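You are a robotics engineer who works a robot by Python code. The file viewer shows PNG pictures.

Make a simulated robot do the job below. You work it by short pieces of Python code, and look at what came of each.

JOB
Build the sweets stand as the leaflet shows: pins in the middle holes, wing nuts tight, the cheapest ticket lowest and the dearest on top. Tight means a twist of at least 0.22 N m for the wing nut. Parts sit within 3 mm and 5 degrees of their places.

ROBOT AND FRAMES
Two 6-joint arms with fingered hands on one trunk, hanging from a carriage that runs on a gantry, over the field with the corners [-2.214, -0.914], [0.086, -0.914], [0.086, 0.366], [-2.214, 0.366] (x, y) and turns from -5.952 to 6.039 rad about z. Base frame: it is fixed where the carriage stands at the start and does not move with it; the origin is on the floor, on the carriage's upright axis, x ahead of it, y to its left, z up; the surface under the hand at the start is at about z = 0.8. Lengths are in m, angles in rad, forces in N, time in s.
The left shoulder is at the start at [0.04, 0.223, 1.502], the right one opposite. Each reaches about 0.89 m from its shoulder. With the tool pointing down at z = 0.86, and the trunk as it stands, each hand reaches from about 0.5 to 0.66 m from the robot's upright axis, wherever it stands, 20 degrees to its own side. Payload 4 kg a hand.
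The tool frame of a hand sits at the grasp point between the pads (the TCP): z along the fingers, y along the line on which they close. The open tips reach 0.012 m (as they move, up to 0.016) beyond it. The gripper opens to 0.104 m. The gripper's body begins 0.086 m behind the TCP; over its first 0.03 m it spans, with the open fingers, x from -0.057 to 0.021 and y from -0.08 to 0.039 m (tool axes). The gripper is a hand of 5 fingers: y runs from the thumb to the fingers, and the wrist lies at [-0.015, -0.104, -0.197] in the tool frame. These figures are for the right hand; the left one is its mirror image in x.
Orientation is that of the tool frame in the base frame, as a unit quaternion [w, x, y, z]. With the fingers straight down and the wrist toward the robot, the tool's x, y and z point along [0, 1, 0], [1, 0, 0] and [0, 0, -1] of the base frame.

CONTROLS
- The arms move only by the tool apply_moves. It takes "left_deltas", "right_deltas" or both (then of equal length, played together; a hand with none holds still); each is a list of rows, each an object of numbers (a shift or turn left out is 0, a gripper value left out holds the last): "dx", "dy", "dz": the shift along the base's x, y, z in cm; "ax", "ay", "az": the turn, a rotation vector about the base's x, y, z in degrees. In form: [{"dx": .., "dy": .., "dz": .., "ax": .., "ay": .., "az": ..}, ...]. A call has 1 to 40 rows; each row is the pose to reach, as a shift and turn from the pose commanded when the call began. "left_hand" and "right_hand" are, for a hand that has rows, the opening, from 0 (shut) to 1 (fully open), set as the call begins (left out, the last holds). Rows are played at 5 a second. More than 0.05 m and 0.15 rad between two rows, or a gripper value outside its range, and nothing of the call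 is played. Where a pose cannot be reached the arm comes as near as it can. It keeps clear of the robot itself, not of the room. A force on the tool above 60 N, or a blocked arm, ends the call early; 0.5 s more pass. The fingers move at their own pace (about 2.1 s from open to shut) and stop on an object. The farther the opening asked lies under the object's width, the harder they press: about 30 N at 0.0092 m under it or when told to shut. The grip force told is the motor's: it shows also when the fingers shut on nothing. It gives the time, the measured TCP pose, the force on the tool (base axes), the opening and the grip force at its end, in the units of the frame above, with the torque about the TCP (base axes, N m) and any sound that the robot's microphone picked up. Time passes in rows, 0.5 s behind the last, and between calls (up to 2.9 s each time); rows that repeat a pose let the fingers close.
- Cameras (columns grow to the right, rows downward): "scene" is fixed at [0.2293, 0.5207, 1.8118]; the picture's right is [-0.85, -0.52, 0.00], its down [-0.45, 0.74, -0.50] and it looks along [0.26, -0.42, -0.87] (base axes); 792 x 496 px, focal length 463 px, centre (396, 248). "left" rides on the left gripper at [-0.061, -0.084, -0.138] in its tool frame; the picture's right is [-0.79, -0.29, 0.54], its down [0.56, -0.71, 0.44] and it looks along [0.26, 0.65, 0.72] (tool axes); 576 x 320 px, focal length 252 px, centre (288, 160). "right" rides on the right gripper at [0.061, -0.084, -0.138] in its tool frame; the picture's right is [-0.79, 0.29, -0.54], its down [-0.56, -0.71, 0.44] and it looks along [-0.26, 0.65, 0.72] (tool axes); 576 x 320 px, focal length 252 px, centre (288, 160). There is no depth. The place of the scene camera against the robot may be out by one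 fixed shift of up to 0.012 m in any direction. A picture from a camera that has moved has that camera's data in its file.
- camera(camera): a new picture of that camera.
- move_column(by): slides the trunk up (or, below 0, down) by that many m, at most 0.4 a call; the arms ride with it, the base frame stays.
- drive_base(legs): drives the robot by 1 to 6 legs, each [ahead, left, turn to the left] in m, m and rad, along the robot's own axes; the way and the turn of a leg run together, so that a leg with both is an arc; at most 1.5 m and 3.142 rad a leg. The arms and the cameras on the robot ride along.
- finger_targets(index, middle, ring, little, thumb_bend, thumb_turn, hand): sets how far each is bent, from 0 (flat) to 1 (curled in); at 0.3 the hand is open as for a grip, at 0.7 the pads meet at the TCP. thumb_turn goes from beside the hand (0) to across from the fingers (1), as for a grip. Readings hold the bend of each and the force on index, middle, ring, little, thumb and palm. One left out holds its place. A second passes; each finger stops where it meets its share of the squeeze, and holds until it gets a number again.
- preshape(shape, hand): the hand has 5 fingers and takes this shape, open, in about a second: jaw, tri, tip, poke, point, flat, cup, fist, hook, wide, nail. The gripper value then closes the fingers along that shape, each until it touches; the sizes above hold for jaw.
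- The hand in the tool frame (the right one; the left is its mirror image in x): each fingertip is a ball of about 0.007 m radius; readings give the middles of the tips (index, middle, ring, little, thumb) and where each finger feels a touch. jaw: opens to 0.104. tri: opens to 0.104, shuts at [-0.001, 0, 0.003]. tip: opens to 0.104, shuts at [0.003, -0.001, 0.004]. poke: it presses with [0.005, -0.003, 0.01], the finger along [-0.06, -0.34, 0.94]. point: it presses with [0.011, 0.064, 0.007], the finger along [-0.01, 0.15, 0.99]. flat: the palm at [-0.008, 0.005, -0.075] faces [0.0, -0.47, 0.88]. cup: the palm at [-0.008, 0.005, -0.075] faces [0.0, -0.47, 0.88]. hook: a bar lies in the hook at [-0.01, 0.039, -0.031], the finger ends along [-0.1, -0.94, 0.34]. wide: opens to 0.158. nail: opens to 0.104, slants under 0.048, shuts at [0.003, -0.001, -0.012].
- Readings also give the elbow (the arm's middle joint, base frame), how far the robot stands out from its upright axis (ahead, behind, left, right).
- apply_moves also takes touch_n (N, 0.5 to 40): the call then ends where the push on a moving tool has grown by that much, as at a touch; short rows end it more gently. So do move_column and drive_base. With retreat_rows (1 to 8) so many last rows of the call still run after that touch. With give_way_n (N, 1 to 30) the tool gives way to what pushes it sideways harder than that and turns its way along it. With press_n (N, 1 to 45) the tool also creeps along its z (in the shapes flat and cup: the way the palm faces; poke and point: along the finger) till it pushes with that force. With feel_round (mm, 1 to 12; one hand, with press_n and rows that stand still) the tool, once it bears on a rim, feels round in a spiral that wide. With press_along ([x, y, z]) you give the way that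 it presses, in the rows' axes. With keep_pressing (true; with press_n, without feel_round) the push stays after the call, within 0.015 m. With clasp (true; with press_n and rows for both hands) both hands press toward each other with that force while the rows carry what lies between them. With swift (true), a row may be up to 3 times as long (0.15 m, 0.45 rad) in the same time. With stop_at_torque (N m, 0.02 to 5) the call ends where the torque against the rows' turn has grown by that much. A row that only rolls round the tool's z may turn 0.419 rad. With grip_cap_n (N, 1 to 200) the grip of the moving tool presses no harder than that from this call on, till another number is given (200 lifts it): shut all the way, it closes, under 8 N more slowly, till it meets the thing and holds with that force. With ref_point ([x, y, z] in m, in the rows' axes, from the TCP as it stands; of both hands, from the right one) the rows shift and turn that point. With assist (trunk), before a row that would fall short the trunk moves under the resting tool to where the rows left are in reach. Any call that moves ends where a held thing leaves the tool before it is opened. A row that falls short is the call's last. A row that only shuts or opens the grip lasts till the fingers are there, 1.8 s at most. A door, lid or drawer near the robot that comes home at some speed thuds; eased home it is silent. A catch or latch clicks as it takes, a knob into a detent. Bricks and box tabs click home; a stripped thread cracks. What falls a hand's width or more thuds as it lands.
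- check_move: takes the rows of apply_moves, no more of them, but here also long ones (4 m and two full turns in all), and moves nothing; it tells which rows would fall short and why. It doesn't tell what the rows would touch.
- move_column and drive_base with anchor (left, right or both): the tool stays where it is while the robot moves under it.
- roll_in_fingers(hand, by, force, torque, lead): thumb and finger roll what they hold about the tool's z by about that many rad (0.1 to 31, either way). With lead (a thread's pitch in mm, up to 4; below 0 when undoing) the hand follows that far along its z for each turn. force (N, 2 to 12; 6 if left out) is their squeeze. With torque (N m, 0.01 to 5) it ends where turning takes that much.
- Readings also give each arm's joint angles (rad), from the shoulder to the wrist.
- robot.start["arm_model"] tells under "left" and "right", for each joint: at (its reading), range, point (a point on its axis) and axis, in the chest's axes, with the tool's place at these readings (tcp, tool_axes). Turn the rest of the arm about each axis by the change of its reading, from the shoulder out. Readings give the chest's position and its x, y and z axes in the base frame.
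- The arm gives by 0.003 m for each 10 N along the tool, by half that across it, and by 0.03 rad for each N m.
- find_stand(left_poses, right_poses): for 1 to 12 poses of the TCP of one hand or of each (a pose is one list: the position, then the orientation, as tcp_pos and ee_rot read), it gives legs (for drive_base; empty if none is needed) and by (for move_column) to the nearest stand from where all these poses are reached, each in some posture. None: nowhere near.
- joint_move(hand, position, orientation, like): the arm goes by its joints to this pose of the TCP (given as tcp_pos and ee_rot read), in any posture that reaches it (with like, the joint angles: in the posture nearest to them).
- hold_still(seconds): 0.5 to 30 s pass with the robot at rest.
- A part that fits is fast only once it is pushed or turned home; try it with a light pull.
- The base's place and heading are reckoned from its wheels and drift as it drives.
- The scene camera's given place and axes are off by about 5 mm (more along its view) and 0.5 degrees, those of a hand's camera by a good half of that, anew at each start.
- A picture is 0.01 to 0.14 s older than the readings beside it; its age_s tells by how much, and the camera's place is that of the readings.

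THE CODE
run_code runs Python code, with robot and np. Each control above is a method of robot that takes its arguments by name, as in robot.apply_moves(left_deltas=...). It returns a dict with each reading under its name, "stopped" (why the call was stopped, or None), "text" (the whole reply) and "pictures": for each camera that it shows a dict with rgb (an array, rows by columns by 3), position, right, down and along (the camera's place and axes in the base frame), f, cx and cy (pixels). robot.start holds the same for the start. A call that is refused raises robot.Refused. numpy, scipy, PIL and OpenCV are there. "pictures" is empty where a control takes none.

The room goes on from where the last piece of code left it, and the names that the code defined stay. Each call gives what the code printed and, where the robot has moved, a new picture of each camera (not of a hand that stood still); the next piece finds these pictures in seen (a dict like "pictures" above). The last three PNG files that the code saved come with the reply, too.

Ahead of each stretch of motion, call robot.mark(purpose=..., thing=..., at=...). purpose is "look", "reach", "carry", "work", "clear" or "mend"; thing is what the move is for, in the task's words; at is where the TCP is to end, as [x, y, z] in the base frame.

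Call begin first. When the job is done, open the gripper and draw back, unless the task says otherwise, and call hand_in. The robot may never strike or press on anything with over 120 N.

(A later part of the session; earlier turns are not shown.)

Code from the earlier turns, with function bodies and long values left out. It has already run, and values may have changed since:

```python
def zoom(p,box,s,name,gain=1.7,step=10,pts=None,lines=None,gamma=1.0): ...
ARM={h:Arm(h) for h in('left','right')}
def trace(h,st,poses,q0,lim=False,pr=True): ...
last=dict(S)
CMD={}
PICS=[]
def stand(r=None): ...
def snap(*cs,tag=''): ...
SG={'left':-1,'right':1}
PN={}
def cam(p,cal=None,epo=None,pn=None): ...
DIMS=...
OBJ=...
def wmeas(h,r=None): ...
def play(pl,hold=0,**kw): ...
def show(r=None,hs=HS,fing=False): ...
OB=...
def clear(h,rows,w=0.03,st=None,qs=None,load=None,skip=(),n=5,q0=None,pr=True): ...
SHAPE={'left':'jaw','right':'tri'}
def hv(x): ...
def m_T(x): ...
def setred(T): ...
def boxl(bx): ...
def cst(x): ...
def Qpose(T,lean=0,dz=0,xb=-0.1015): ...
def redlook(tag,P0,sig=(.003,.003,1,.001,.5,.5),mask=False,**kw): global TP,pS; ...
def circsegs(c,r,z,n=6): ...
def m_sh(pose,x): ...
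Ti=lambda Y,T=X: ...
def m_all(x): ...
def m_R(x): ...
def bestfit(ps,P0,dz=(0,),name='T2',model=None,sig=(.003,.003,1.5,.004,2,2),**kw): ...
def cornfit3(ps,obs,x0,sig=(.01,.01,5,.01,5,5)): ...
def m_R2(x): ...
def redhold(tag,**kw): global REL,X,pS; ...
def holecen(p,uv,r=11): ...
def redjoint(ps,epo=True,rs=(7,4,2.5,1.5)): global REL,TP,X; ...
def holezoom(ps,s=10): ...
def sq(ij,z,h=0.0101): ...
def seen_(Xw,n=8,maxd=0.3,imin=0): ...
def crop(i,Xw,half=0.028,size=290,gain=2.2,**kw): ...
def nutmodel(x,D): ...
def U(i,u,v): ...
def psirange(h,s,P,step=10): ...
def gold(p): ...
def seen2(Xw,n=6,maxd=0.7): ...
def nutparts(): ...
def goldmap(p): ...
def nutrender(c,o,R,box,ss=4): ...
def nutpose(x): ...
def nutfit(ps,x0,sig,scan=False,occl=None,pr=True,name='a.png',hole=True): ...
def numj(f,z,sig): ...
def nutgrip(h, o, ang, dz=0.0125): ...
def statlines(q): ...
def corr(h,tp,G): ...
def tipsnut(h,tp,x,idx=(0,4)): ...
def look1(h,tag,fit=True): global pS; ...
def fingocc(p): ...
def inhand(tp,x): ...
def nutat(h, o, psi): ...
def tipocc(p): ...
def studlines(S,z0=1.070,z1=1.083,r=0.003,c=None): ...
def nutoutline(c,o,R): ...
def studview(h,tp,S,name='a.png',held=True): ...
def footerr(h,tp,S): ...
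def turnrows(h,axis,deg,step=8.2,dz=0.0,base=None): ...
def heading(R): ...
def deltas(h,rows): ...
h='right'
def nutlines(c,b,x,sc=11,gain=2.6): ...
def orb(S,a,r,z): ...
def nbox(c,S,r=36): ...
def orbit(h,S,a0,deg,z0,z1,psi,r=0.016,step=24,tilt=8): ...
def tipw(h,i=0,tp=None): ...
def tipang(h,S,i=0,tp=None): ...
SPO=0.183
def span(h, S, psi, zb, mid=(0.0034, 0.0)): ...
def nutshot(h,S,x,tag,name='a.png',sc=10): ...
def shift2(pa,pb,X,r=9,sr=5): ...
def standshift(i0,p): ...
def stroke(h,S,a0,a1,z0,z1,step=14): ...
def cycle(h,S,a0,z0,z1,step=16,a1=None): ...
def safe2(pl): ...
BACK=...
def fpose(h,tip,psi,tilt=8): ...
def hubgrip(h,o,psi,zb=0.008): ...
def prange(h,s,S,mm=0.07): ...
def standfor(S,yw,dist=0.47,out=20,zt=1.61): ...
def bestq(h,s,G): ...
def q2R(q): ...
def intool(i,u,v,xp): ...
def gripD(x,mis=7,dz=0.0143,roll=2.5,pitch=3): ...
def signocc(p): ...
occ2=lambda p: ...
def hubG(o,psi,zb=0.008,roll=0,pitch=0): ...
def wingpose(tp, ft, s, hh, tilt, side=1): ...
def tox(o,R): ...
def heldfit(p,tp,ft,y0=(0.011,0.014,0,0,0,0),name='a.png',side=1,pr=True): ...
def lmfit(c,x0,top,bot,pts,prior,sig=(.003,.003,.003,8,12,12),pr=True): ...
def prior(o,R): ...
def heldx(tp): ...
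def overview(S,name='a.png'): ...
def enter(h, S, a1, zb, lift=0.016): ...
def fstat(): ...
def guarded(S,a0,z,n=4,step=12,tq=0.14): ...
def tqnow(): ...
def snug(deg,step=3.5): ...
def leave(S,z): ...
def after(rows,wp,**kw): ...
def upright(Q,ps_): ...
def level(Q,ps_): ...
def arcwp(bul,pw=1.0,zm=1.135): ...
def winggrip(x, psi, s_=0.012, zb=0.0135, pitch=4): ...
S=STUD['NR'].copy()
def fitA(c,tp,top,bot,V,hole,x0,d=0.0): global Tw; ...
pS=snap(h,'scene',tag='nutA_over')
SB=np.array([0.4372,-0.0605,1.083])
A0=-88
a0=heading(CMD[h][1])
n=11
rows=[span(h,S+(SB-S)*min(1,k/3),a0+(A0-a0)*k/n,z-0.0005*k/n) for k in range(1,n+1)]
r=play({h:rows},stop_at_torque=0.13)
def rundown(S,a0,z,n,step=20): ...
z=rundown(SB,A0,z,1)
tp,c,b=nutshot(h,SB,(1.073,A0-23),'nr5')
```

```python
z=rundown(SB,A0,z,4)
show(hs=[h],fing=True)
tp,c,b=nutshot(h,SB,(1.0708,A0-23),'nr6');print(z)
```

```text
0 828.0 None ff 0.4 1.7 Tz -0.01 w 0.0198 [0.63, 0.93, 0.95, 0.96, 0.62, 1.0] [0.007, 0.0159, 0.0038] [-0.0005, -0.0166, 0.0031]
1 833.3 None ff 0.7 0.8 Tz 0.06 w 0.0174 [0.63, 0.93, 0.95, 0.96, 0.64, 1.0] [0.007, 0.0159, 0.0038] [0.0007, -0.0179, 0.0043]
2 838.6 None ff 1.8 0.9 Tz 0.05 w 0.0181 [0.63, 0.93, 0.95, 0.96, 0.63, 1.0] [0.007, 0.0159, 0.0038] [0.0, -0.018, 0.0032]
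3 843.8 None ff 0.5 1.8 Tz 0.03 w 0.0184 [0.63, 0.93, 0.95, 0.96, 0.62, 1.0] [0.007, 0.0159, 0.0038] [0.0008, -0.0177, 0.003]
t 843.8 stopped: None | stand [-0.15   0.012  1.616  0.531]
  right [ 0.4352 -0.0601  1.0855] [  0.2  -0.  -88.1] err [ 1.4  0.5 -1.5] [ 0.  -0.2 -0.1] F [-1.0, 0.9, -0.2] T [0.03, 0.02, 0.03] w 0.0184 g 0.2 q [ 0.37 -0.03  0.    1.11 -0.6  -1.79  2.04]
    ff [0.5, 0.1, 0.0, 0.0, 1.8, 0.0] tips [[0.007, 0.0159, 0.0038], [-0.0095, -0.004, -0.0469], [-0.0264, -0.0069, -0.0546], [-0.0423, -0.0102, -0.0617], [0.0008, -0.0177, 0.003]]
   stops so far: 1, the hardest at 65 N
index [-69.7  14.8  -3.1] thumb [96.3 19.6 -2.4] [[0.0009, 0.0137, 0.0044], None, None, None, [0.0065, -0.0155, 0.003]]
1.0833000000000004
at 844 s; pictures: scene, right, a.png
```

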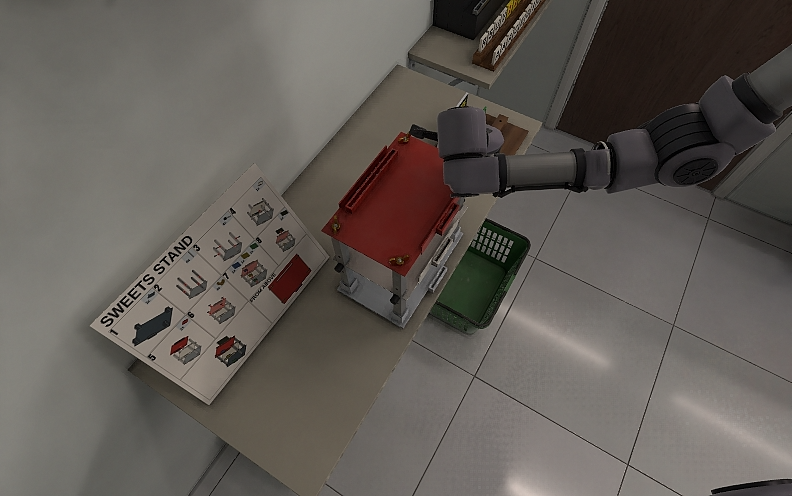

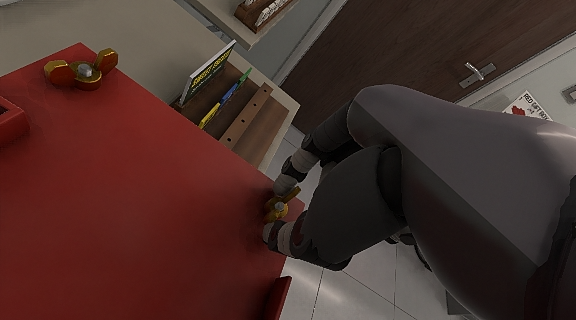

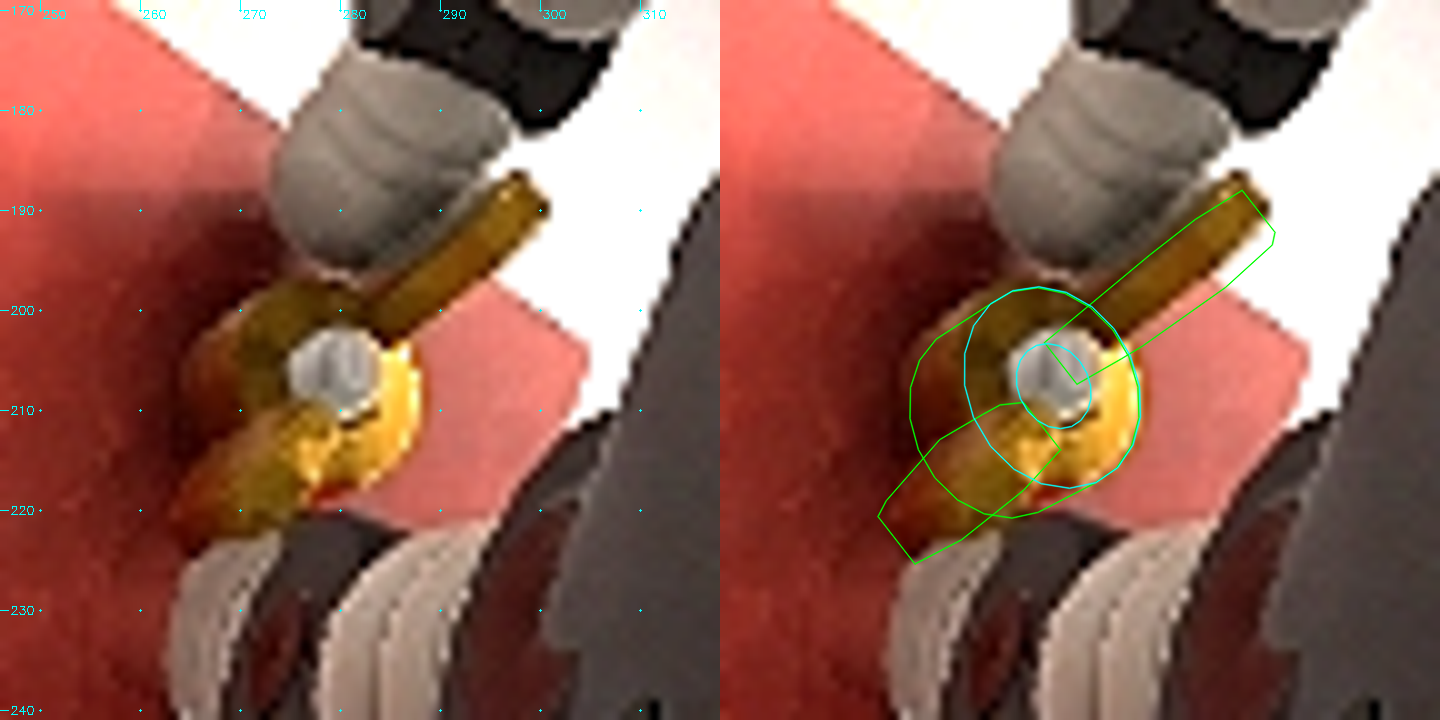

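```python
def guarded(S,a0,z,n=4,step=12,tq=0.14):
    for k in range(n):
        z1=max(z-0.0005,1.0828);rows=cycle(h,S,a0,z,z1,step);z=z1;m=len(BACK)
        r=play({h:rows[:m]},**{h+'_hand':SPO})
        if r['stopped']:print(r['stopped']);break
        r=play({h:rows[m:]},stop_at_torque=tq);print(k,r['t'],r['stopped'],fstat(),'psi %.1f'%heading(wmeas(h)[1]))
        if r['stopped'] or max(last[h+'_finger forces'])>3:break
    return z
z=guarded(SB,A0,z)
show(hs=[h],fing=True);print(tqnow())
tp,c,b=nutshot(h,SB,(1.070,heading(wmeas(h)[1])-23),'nr7');print(z)
```

```text
0 851.0 None ff 2.1 3.6 Tz 0.10 w 0.0204 psi -87.9
t 851.0 stopped: None | stand [-0.15   0.012  1.616  0.531]
  right [ 0.4346 -0.061   1.0854] [ -0.2   0.  -87.9] err [ 0.8 -0.4 -1.1] [-0.   0.2  0.1] F [-1.6, -0.1, -2.7] T [-0.01, 0.0, 0.1] w 0.0204 g 0.0 q [ 0.37 -0.03  0.    1.12 -0.6  -1.79  2.03]
    ff [2.1, 0.1, 0.1, 0.0, 3.6, 0.1] tips [[0.007, 0.0159, 0.0038], [-0.0095, -0.004, -0.0469], [-0.0264, -0.0069, -0.0546], [-0.0423, -0.0102, -0.0617], [-0.0008, -0.0185, 0.003]]
   stops so far: 1, the hardest at 65 N
(0.08977500000000001, 0.1)
index [-68.8  15.6  -1.9] thumb [100.2  19.8  -1.1] [[0.002, 0.0156, 0.0042], None, None, None, [0.0052, -0.0172, 0.0022]]
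1.0828000000000004
at 851 s; pictures: scene, a.png
```

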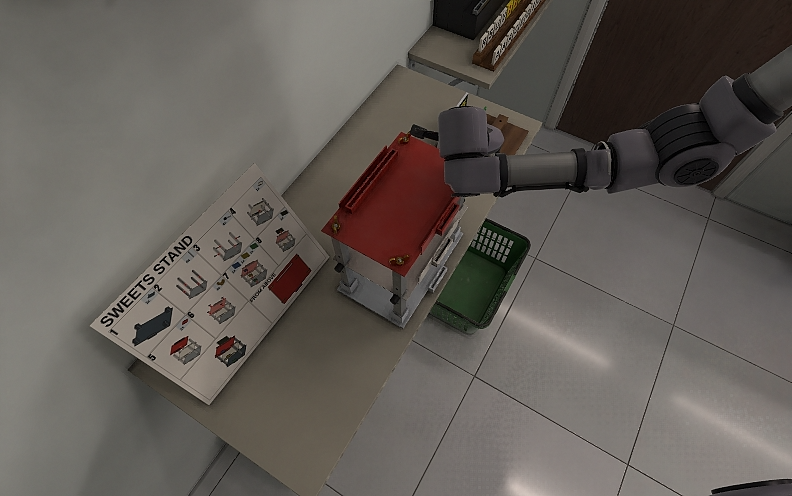

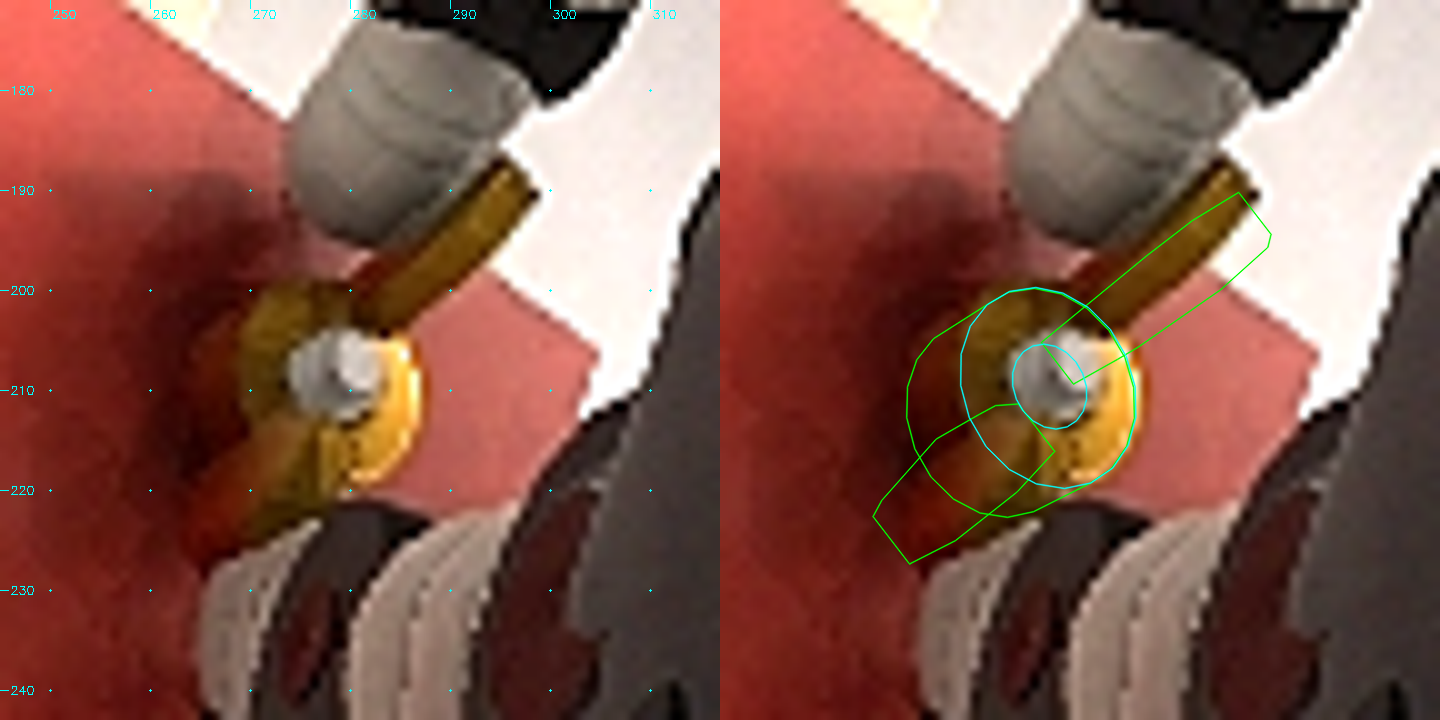

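```python
p0,R0=CMD[h];ax=p0+R0@[0.0034*SG[h],0,0];rows=turnrows(h,ax,-24,3.5)
qs=np.array(trace(h,stand(),rows,last[h+'_joint angles'],pr=False))
print(np.round(qs,2),[round(ARM[h].margin(q),2) for q in qs])
print(robot.check_move(**{h+'_deltas':deltas(h,rows)})['text'][:500])
print(clear(h,rows,0.019))
```

```text
[[ 0.4  -0.03  0.    1.08 -0.58 -1.82  2.1 ]
 [ 0.42 -0.02  0.    1.05 -0.55 -1.84  2.15]
 [ 0.44 -0.02  0.    1.02 -0.53 -1.87  2.21]
 [ 0.46 -0.01  0.    1.   -0.5  -1.89  2.26]
 [ 0.48 -0.01  0.    0.97 -0.47 -1.91  2.32]
 [ 0.5  -0.    0.    0.94 -0.44 -1.92  2.38]
 [ 0.52  0.    0.    0.92 -0.4  -1.94  2.43]] [np.float64(0.17), np.float64(0.16), np.float64(0.14), np.float64(0.12), np.float64(0.1), np.float64(0.08), np.float64(0.07)]
every row is in reach
right fingertips at the last pose, as now bent (base frame): [[0.432, -0.077, 1.081], [0.424, -0.052, 1.132], [0.41, -0.044, 1.141], [0.397, -0.035, 1.148], [0.437, -0.043, 1.082]]
  clear right post-1-1-hand0 -1mm@0; redT-hand0 6mm@4; redTl-hand25 19mm@0; redTh-hand25 61mm@0; nutFR-hand26 102mm@6
-0.0013634116460673742
at 851 s; pictures: scene
```

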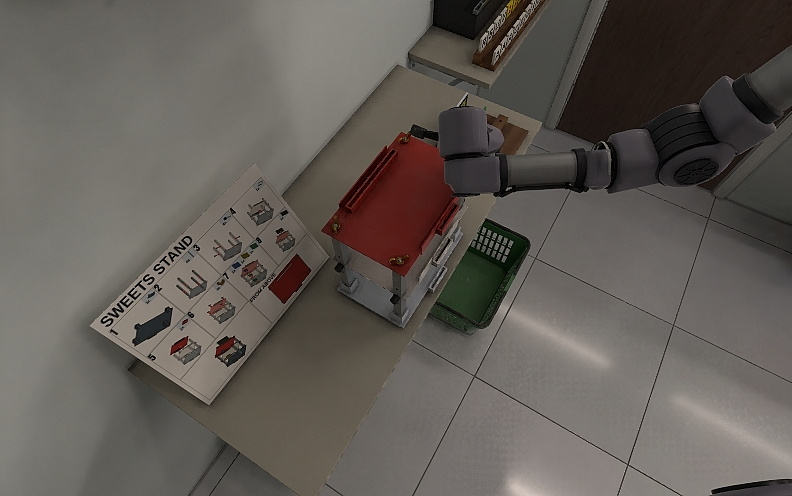

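```python
r=snug(19)
show(hs=[h],fing=True)
tp,c,b=nutshot(h,SB,(1.070,heading(wmeas(h)[1])-10),'nr8')
```

```text
19 None ff 4.2 5.8 Tz 0.16 w 0.0181 psi -106.6 tq 0.16 0.16 [-1.6, -1.6, 0.0]
t 852.7 stopped: None | stand [-0.15   0.012  1.616  0.531]
  right [ 0.4336 -0.0586  1.0848] [   0.     0.  -106.6] err [-0.4  0.9 -1.7] [0.  0.  0.4] F [-1.6, -1.6, 0.0] T [-0.04, 0.01, 0.16] w 0.0181 g 0.1 q [ 0.48 -0.01  0.    0.97 -0.46 -1.92  2.34]
    ff [4.2, 0.0, 0.0, 0.0, 5.8, 0.0] tips [[0.007, 0.016, 0.0052], [-0.0095, -0.004, -0.0469], [-0.0264, -0.0069, -0.0546], [-0.0423, -0.0102, -0.0617], [-0.0006, -0.0181, 0.0034]]
   stops so far: 1, the hardest at 65 N
index [-93.7  14.6  -3.7] thumb [85.6 20.3 -2. ] [[0.0022, 0.0149, 0.0051], None, None, None, [0.0055, -0.017, 0.0015]]
at 853 s; pictures: scene, right, a.png
```

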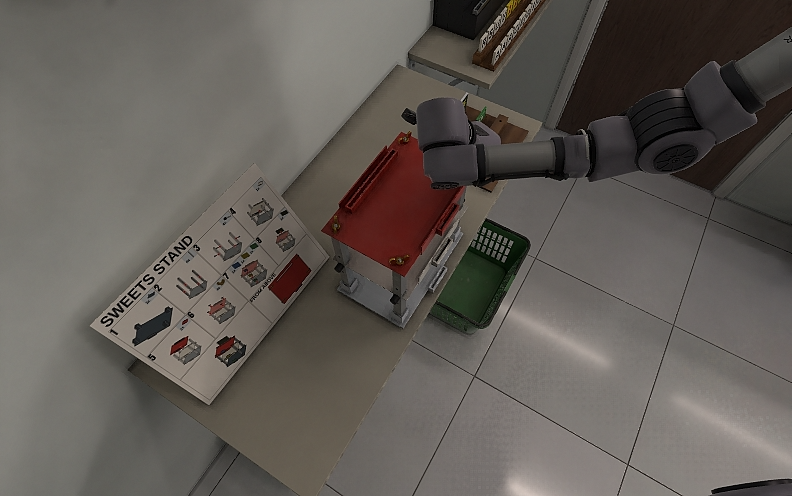

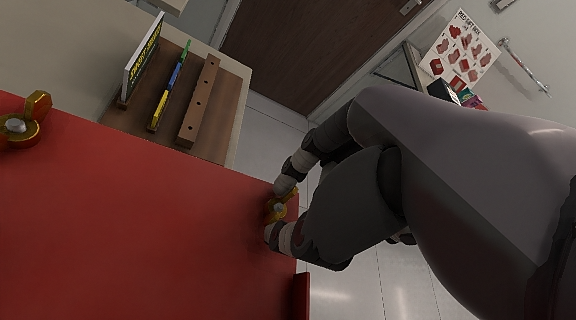

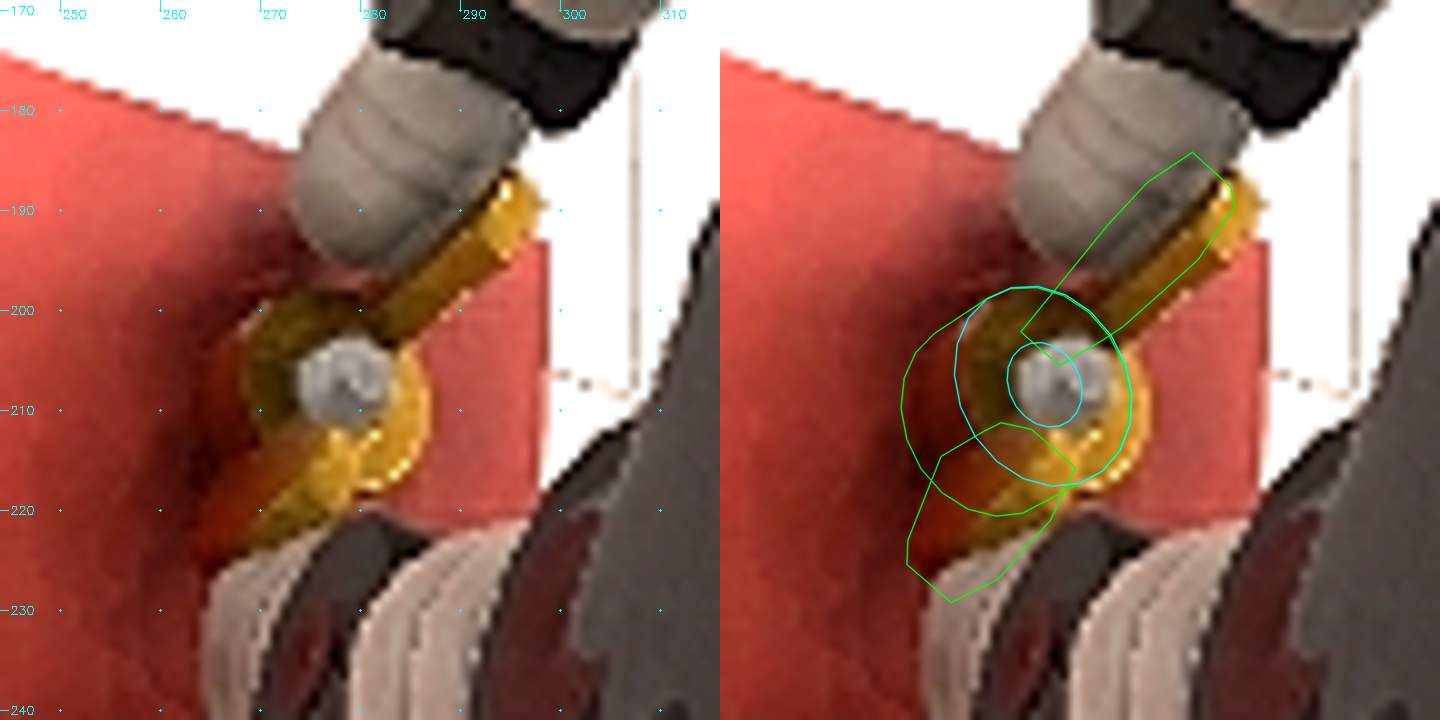

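```python
p0,R0=CMD[h];ax=p0+R0@[0.0034*SG[h],0,0];rows=turnrows(h,ax,-15,3.5)
qs=np.array(trace(h,stand(),rows,last[h+'_joint angles'],pr=False))
print(np.round(qs[-1],2),[round(float(ARM[h].margin(q)),2) for q in qs])
t=robot.check_move(**{h+'_deltas':deltas(h,rows)})['text'];print(t[:100])
if 'short' not in t:
    r=play({h:rows},stop_at_torque=0.2);print(r['stopped'],fstat(),tqnow())
    show(hs=[h],fing=True)
    tp,c,b=nutshot(h,SB,(1.070,heading(wmeas(h)[1])-16),'nr9')
```

```text
[ 0.57  0.02  0.    0.84 -0.3  -1.98  2.6 ] [0.08, 0.06, 0.05, 0.04, 0.03]
every row is in reach
right fingertips at the last pose, as now bent (base frame): [[0.43, -0.077, 1
None ff 6.1 6.7 Tz 0.24 w 0.0173 (0.2016, 0.24)
t 854.1 stopped: None | stand [-0.15   0.012  1.616  0.531]
  right [ 0.434  -0.0581  1.0849] [  -0.1   -0.  -121.6] err [-0.3  0.6 -1.6] [0.  0.1 0.4] F [-2.6, -0.7, 2.4] T [0.03, -0.02, 0.24] w 0.0173 g 0.1 q [ 0.56  0.02  0.    0.86 -0.3  -1.98  2.59]
    ff [6.1, 0.0, 0.0, 0.0, 6.7, 0.0] tips [[0.006, 0.0158, 0.0037], [-0.0095, -0.004, -0.0469], [-0.0264, -0.0069, -0.0546], [-0.0423, -0.0102, -0.0617], [-0.0012, -0.0183, 0.004]]
   stops so far: 1, the hardest at 65 N
index [-114.    14.7   -1.5] thumb [73.5 20.2 -1.7] [[0.002, 0.0154, 0.0041], None, None, None, [0.0053, -0.0173, 0.0032]]
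at 854 s; pictures: scene, right, a.png
```

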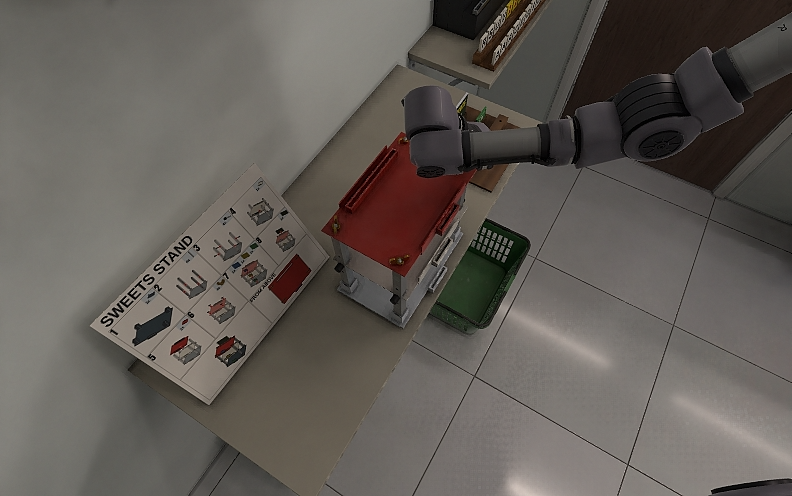

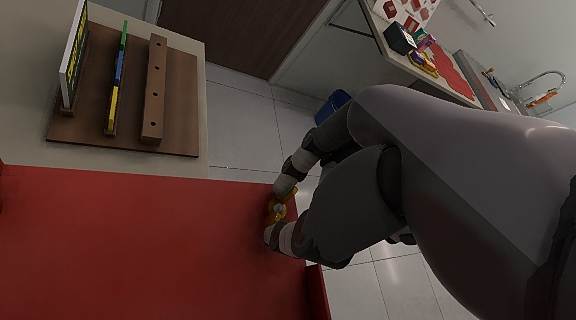

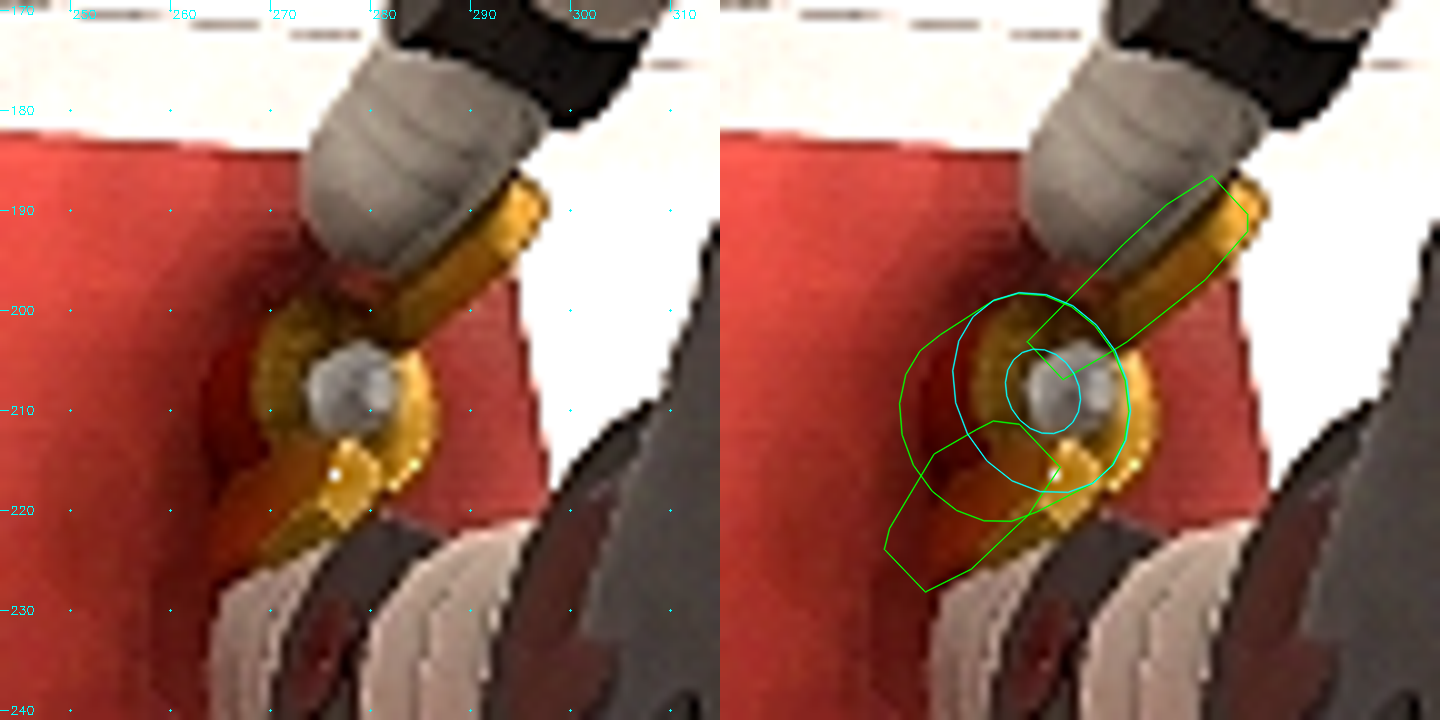

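```python
a0=heading(CMD[h][1]);print(a0,z)
rows=[span(h,SB,a0+4,z)]+[span(h,SB,a0+4+a*195/199,z+dz/1000) for a,dz in BACK]+[span(h,SB,a0+192,z)]
safe2({h:rows})
r=play({h:rows},right_hand=SPO);print(r['stopped'],fstat(),'psi %.1f'%heading(wmeas(h)[1]))
if not r['stopped'] and max(r[h+'_finger forces'])<3:
    rows=stroke(h,SB,a0+192,a0+180-20,z,z,4.0)
    r=play({h:rows},stop_at_torque=0.3);print(r['stopped'],fstat(),'psi %.1f'%heading(wmeas(h)[1]),tqnow())
show(hs=[h],fing=True)
tp,c,b=nutshot(h,SB,(1.070,heading(wmeas(h)[1])-16),'nr10')
```

```text
-122.0 1.0828000000000004
None ff 0.1 0.1 Tz -0.02 w 0.0205 psi 70.1
stopped in row 8 (right hand): the torque grew by the amount asked; the commanded pose is now the measured one ff 8.6 9.6 Tz 0.26 w 0.0189 psi 40.8 (0.28665, 0.26)
t 860.8 stopped: stopped in row 8 (right hand): the torque grew by the amount asked; the commanded pose is now the measured one | stand [-0.15   0.012  1.616  0.531]
  right [ 0.4408 -0.0627  1.0859] [-0.2 -0.1 40.8] err [0. 0. 0.] [0. 0. 0.] F [0.8, -1.2, 0.9] T [0.02, 0.04, 0.26] w 0.0189 g 0.0 q [-0.05  0.35  0.    1.71  0.44 -1.01 -0.16]
    ff [8.6, 0.0, 0.0, 0.0, 9.6, 0.1] tips [[0.006, 0.0158, 0.0037], [-0.0095, -0.004, -0.0469], [-0.0264, -0.0069, -0.0546], [-0.0423, -0.0102, -0.0617], [-0.0004, -0.018, 0.003]]
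   stops so far: 1, the hardest at 65 N | stopped in row 8 (right hand): the torque grew by the amount asked; the commanded pose is now the measured one
index [49.3 17.  -1.2] thumb [-126.3   17.5   -0.6] [[0.0033, 0.0155, 0.0034], None, None, None, [0.0054, -0.0178, 0.0018]]
at 861 s; pictures: scene, right, a.png
```

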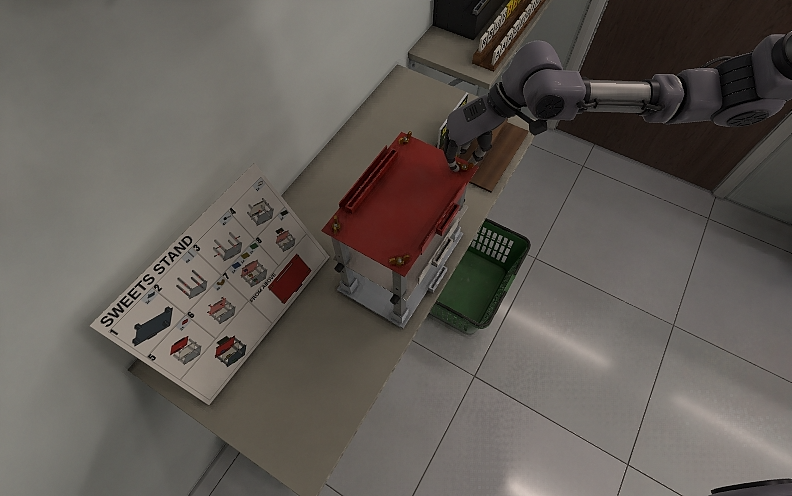

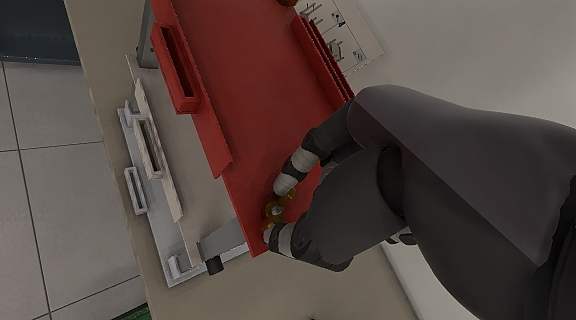

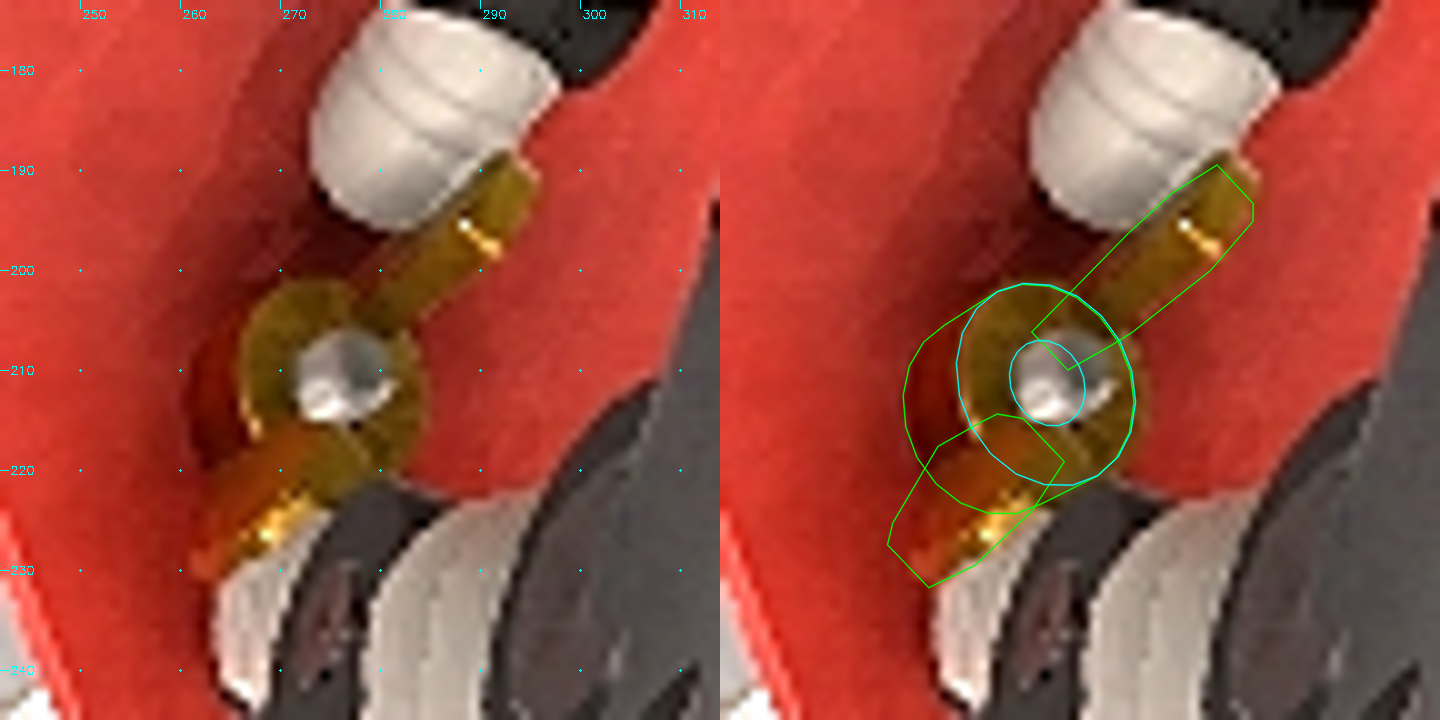

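```python
r=snug(8,step=2.7)
show(hs=[h],fing=True)
ps=snap('scene',tag='nr_tight');standshift(372,ps if isinstance(ps,dict) else ps[0])
```

```text
8 None ff 10.4 12.0 Tz 0.34 w 0.0202 psi 33.3 tq 0.35 0.34 [1.3, -0.8, -1.9]
t 861.7 stopped: None | stand [-0.15   0.012  1.616  0.531]
  right [ 0.4406 -0.0631  1.0858] [ 0.1  0.1 33.3] err [ 0.2 -0.1 -0.1] [0.2 0.3 0.5] F [1.3, -0.8, -1.9] T [0.0, 0.02, 0.34] w 0.0202 g 0.1 q [-0.06  0.3   0.    1.71  0.31 -1.01 -0.01]
    ff [10.4, 0.0, 0.0, 0.1, 12.0, 0.1] tips [[0.006, 0.0158, 0.0037], [-0.0095, -0.004, -0.0469], [-0.0264, -0.0069, -0.0546], [-0.0423, -0.0102, -0.0617], [-0.0004, -0.018, 0.003]]
   stops so far: 1, the hardest at 65 N
base NL [-0.   0.2]  base FL [ 0.2 -0. ]  base hold [-0.1  0.3]  top NL [ 0.5 -0.8]  top FL [ 1.2 -0.8]  top NR [ -0.3 -15.2]  leaflet [-0.1  0. ]
at 862 s; pictures: scene, right
```

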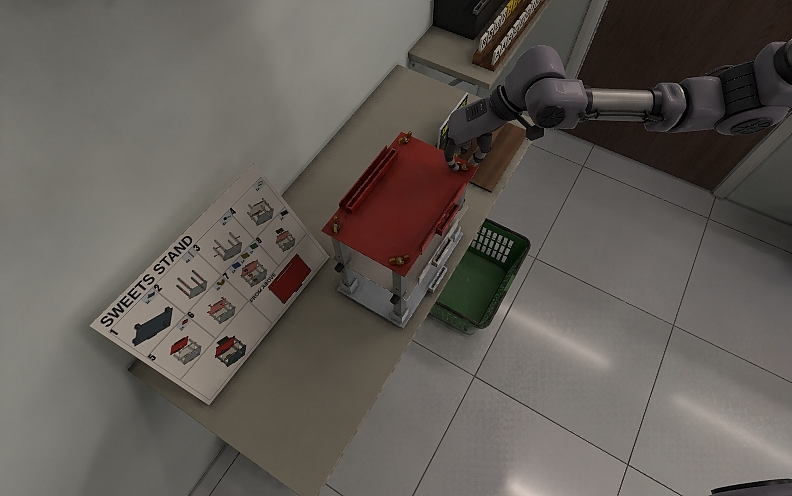

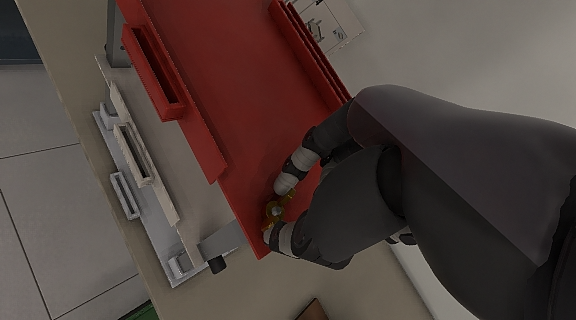

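```python
for k,v in OB.items():print(k,v if not isinstance(v,(tuple,list)) else [np.round(np.array(x,float),4).tolist() if np.ndim(x)<2 else 'R' for x in v])
print(OBJ);print(DIMS);print(SHAPE)
```

```text
table [[0.639, 0.025, 0.788], [0.25, 0.575, 0.0125], 'R']
wall [[0.94, 0.0, 1.0], [0.05, 2.0, 1.0], 'R']
leaflet [[0.755, 0.354, 0.921], [0.15, 0.21, 0.002], 'R']
sign [[0.5965, -0.363, 0.853], [0.003, 0.08, 0.047], 'R']
tickets [[0.545, -0.363, 0.83], [0.003, 0.106, 0.023], 'R']
rack [[0.489, -0.363, 0.82], [0.015, 0.125, 0.019], 'R']
tray [[0.511, -0.3624, 0.804], [0.103, 0.125, 0.004], 'R']
shelf [[0.5016, 0.0627, 0.944], [0.098, 0.09, 0.016], 'R']
base [[0.5076, 0.0627, 0.804], [0.092, 0.147, 0.0045], 'R']
wshelf [[0.74, -0.95, 0.7], [0.155, 0.345, 0.1], 'R']
letters [[0.7, -1.0, 0.83], [0.11, 0.33, 0.04], 'R']
sock11 [[0.5792, 0.1868, 0.8255], [0.014, 0.014, 0.0175], 'R']
sock1-1 [[0.576, -0.0632, 0.8255], [0.014, 0.014, 0.0175], 'R']
sock-11 [[0.4392, 0.1886, 0.8255], [0.014, 0.014, 0.0175], 'R']
sock-1-1 [[0.436, -0.0614, 0.8255], [0.014, 0.014, 0.0175], 'R']
post11 [[0.5792, 0.1868, 0.9455], [0.01, 0.01, 0.1375], 'R']
post1-1 [[0.576, -0.0632, 0.9455], [0.01, 0.01, 0.1375], 'R']
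post-1-1 [[0.436, -0.0614, 0.9455], [0.01, 0.01, 0.1375], 'R']
post-11 [[0.4392, 0.1886, 0.9455], [0.01, 0.01, 0.1375], 'R']
pinFR [[0.576, -0.0605, 0.938], [0.008, 0.028, 0.008], 'R']
pinNR [[0.436, -0.0587, 0.938], [0.008, 0.028, 0.008], 'R']
pinNL [[0.4392, 0.1859, 0.938], [0.008, 0.028, 0.008], 'R']
pinFL [[0.5792, 0.1841, 0.938], [0.008, 0.028, 0.008], 'R']
upshelf [[0.75, -0.17, 1.612], [0.14, 0.38, 0.012], 'R']
upbr1 [[0.79, 0.184, 1.52], [0.1, 0.012, 0.095], 'R']
upbr2 [[0.79, -0.528, 1.52], [0.1, 0.012, 0.095], 'R']
shelf2 [[0.5076, 0.0627, 0.943], [0.092, 0.135, 0.0015], 'R']
board [[0.805, -1.0, 0.85], [0.085, 0.225, 0.05], 'R']
board2 [[0.83, -1.0, 0.875], [0.06, 0.225, 0.075], 'R']
board3 [[0.855, -1.0, 0.9], [0.035, 0.225, 0.1], 'R']
board4 [[0.875, -1.0, 0.98], [0.02, 0.225, 0.19], 'R']
redT [[0.5081, 0.0622, 1.069], [0.0925, 0.145, 0.001], 'R']
redTl [[0.4171, 0.0636, 1.0705], [0.0015, 0.085, 0.0155], 'R']
redTs [[0.5784, 0.0611, 1.0775], [0.008, 0.084, 0.0075], 'R']
redTb [[0.5991, 0.0608, 1.0705], [0.0015, 0.085, 0.0155], 'R']
redTh [[0.4086, 0.0638, 1.072], [0.007, 0.0345, 0.008], 'R']
goods [[-0.3, 1.2, 1.0], [0.92, 0.27, 1.0], 'R']
nutFR [[0.5762, -0.0636, 1.08], [0.019, 0.019, 0.0095], 'R']
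nutFL [[0.5805, 0.1859, 1.08], [0.019, 0.019, 0.0095], 'R']
nutNL [[0.4392, 0.1886, 1.08], [0.019, 0.019, 0.0095], 'R']
{'B0': ['base', array([ 0.5308,  0.0176, -3.9788]), 0, 10], 'B1': ['base', array([0.5288, 0.0429, 0.9842]), 16, 18], 'P1': ['post', array([ 0.6239,  0.4014, -1.1391]), 0, 115], 'P2': ['post', array([0.5656, 0.4495, 2.1926]), 0, 102], 'P3': ['post', array([ 0.5126,  0.4235, -2.3619]), 0, 89], 'P4': ['post', array([0.4507, 0.4107, 4.9946]), 0, 56], 'T': ['top', array([ 0.7785, -0.0323,  0.0538]), 0, 299], 'SH': ['shelf', array([ 0.7515, -0.3587, -4.79  ]), 0, 263], 'TR': ['tray', array([ 0.5111, -0.3624,  0.0124]), 0, 1000000], 'B2': ['base', array([ 0.4896,  0.0396, 92.6005]), 21, 23], 'B': ['base', array([ 0.5076,  0.0627, -0.7484]), 51, 1000000], 'P4b': ['post', array([ 0.4535,  0.4663, -5.9979]), 60, 0], 'S11': ['stand', array([ 0.5792,  0.1868, -0.7484]), 87, 1000000], 'S1-1': ['stand', array([ 0.576 , -0.0632, -0.7484]), 100, 1000000], 'S-1-1': ['stand', array([ 0.436 , -0.0614, -0.7484]), 113, 1000000], 'S-11': ['stand', array([ 0.4392,  0.1886, -0.7484]), 126, 1000000], 'T1': ['topT', array([ 0.7768, -0.0227, -4.522 ]), 300, 314], 'T2': ['topT', array([ 0.7717, -0.3322, -2.0732]), 315, 325], 'SHs': ['shelfs', array([ 0.5073,  0.0623, -0.8484]), 288, 1000000], 'TT': ['topS', array([ 0.5081,  0.0622, -0.9   ]), 344, 1000000]}
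{'base': array([0.0921, 0.147 , 0.8084, 0.0141, 0.0106, 0.8425]), 'post': array([0.0101, 0.1296, 0.8213]), 'top': array([0.0925, 0.1448, 0.8156]), 'shelf': array([0.0924, 0.1353, 0.8154, 0.0591, 0.0808, 0.1138]), 'tray': array([0.1031, 0.125 , 0.8082]), 'table': array([-0.55]), 'stand': array([0.]), 'topT': None, 'shelfs': None, 'topS': None}
{'left': 'tri', 'right': 'tip'}
at 862 s; pictures: none, as the robot has not moved
```

```python
def getp(tag,cm='right'):return [p for p in PICS if p.get('tag')==tag and p['cam']==cm][-1]
OB['nutNR']=(np.array([0.4365,-0.061,1.08]),np.array([.019,.019,.0095]),np.eye(3))
pA=getp('nr10');pB=getp('nr2');pC=getp('nr9');pD=getp('nr8')
zoom(cam(pA),(100,10,240,230),6,'a.png',step=20,gain=1.9)
zoom(cam(pB),(195,80,345,225),8,'b.png',step=20,gain=1.9)
zoom(cam(pC),(40,0,220,170),7,'c.png',step=20,gain=2.2)
```

```text
at 862 s; pictures: a.png, b.png, c.png
```

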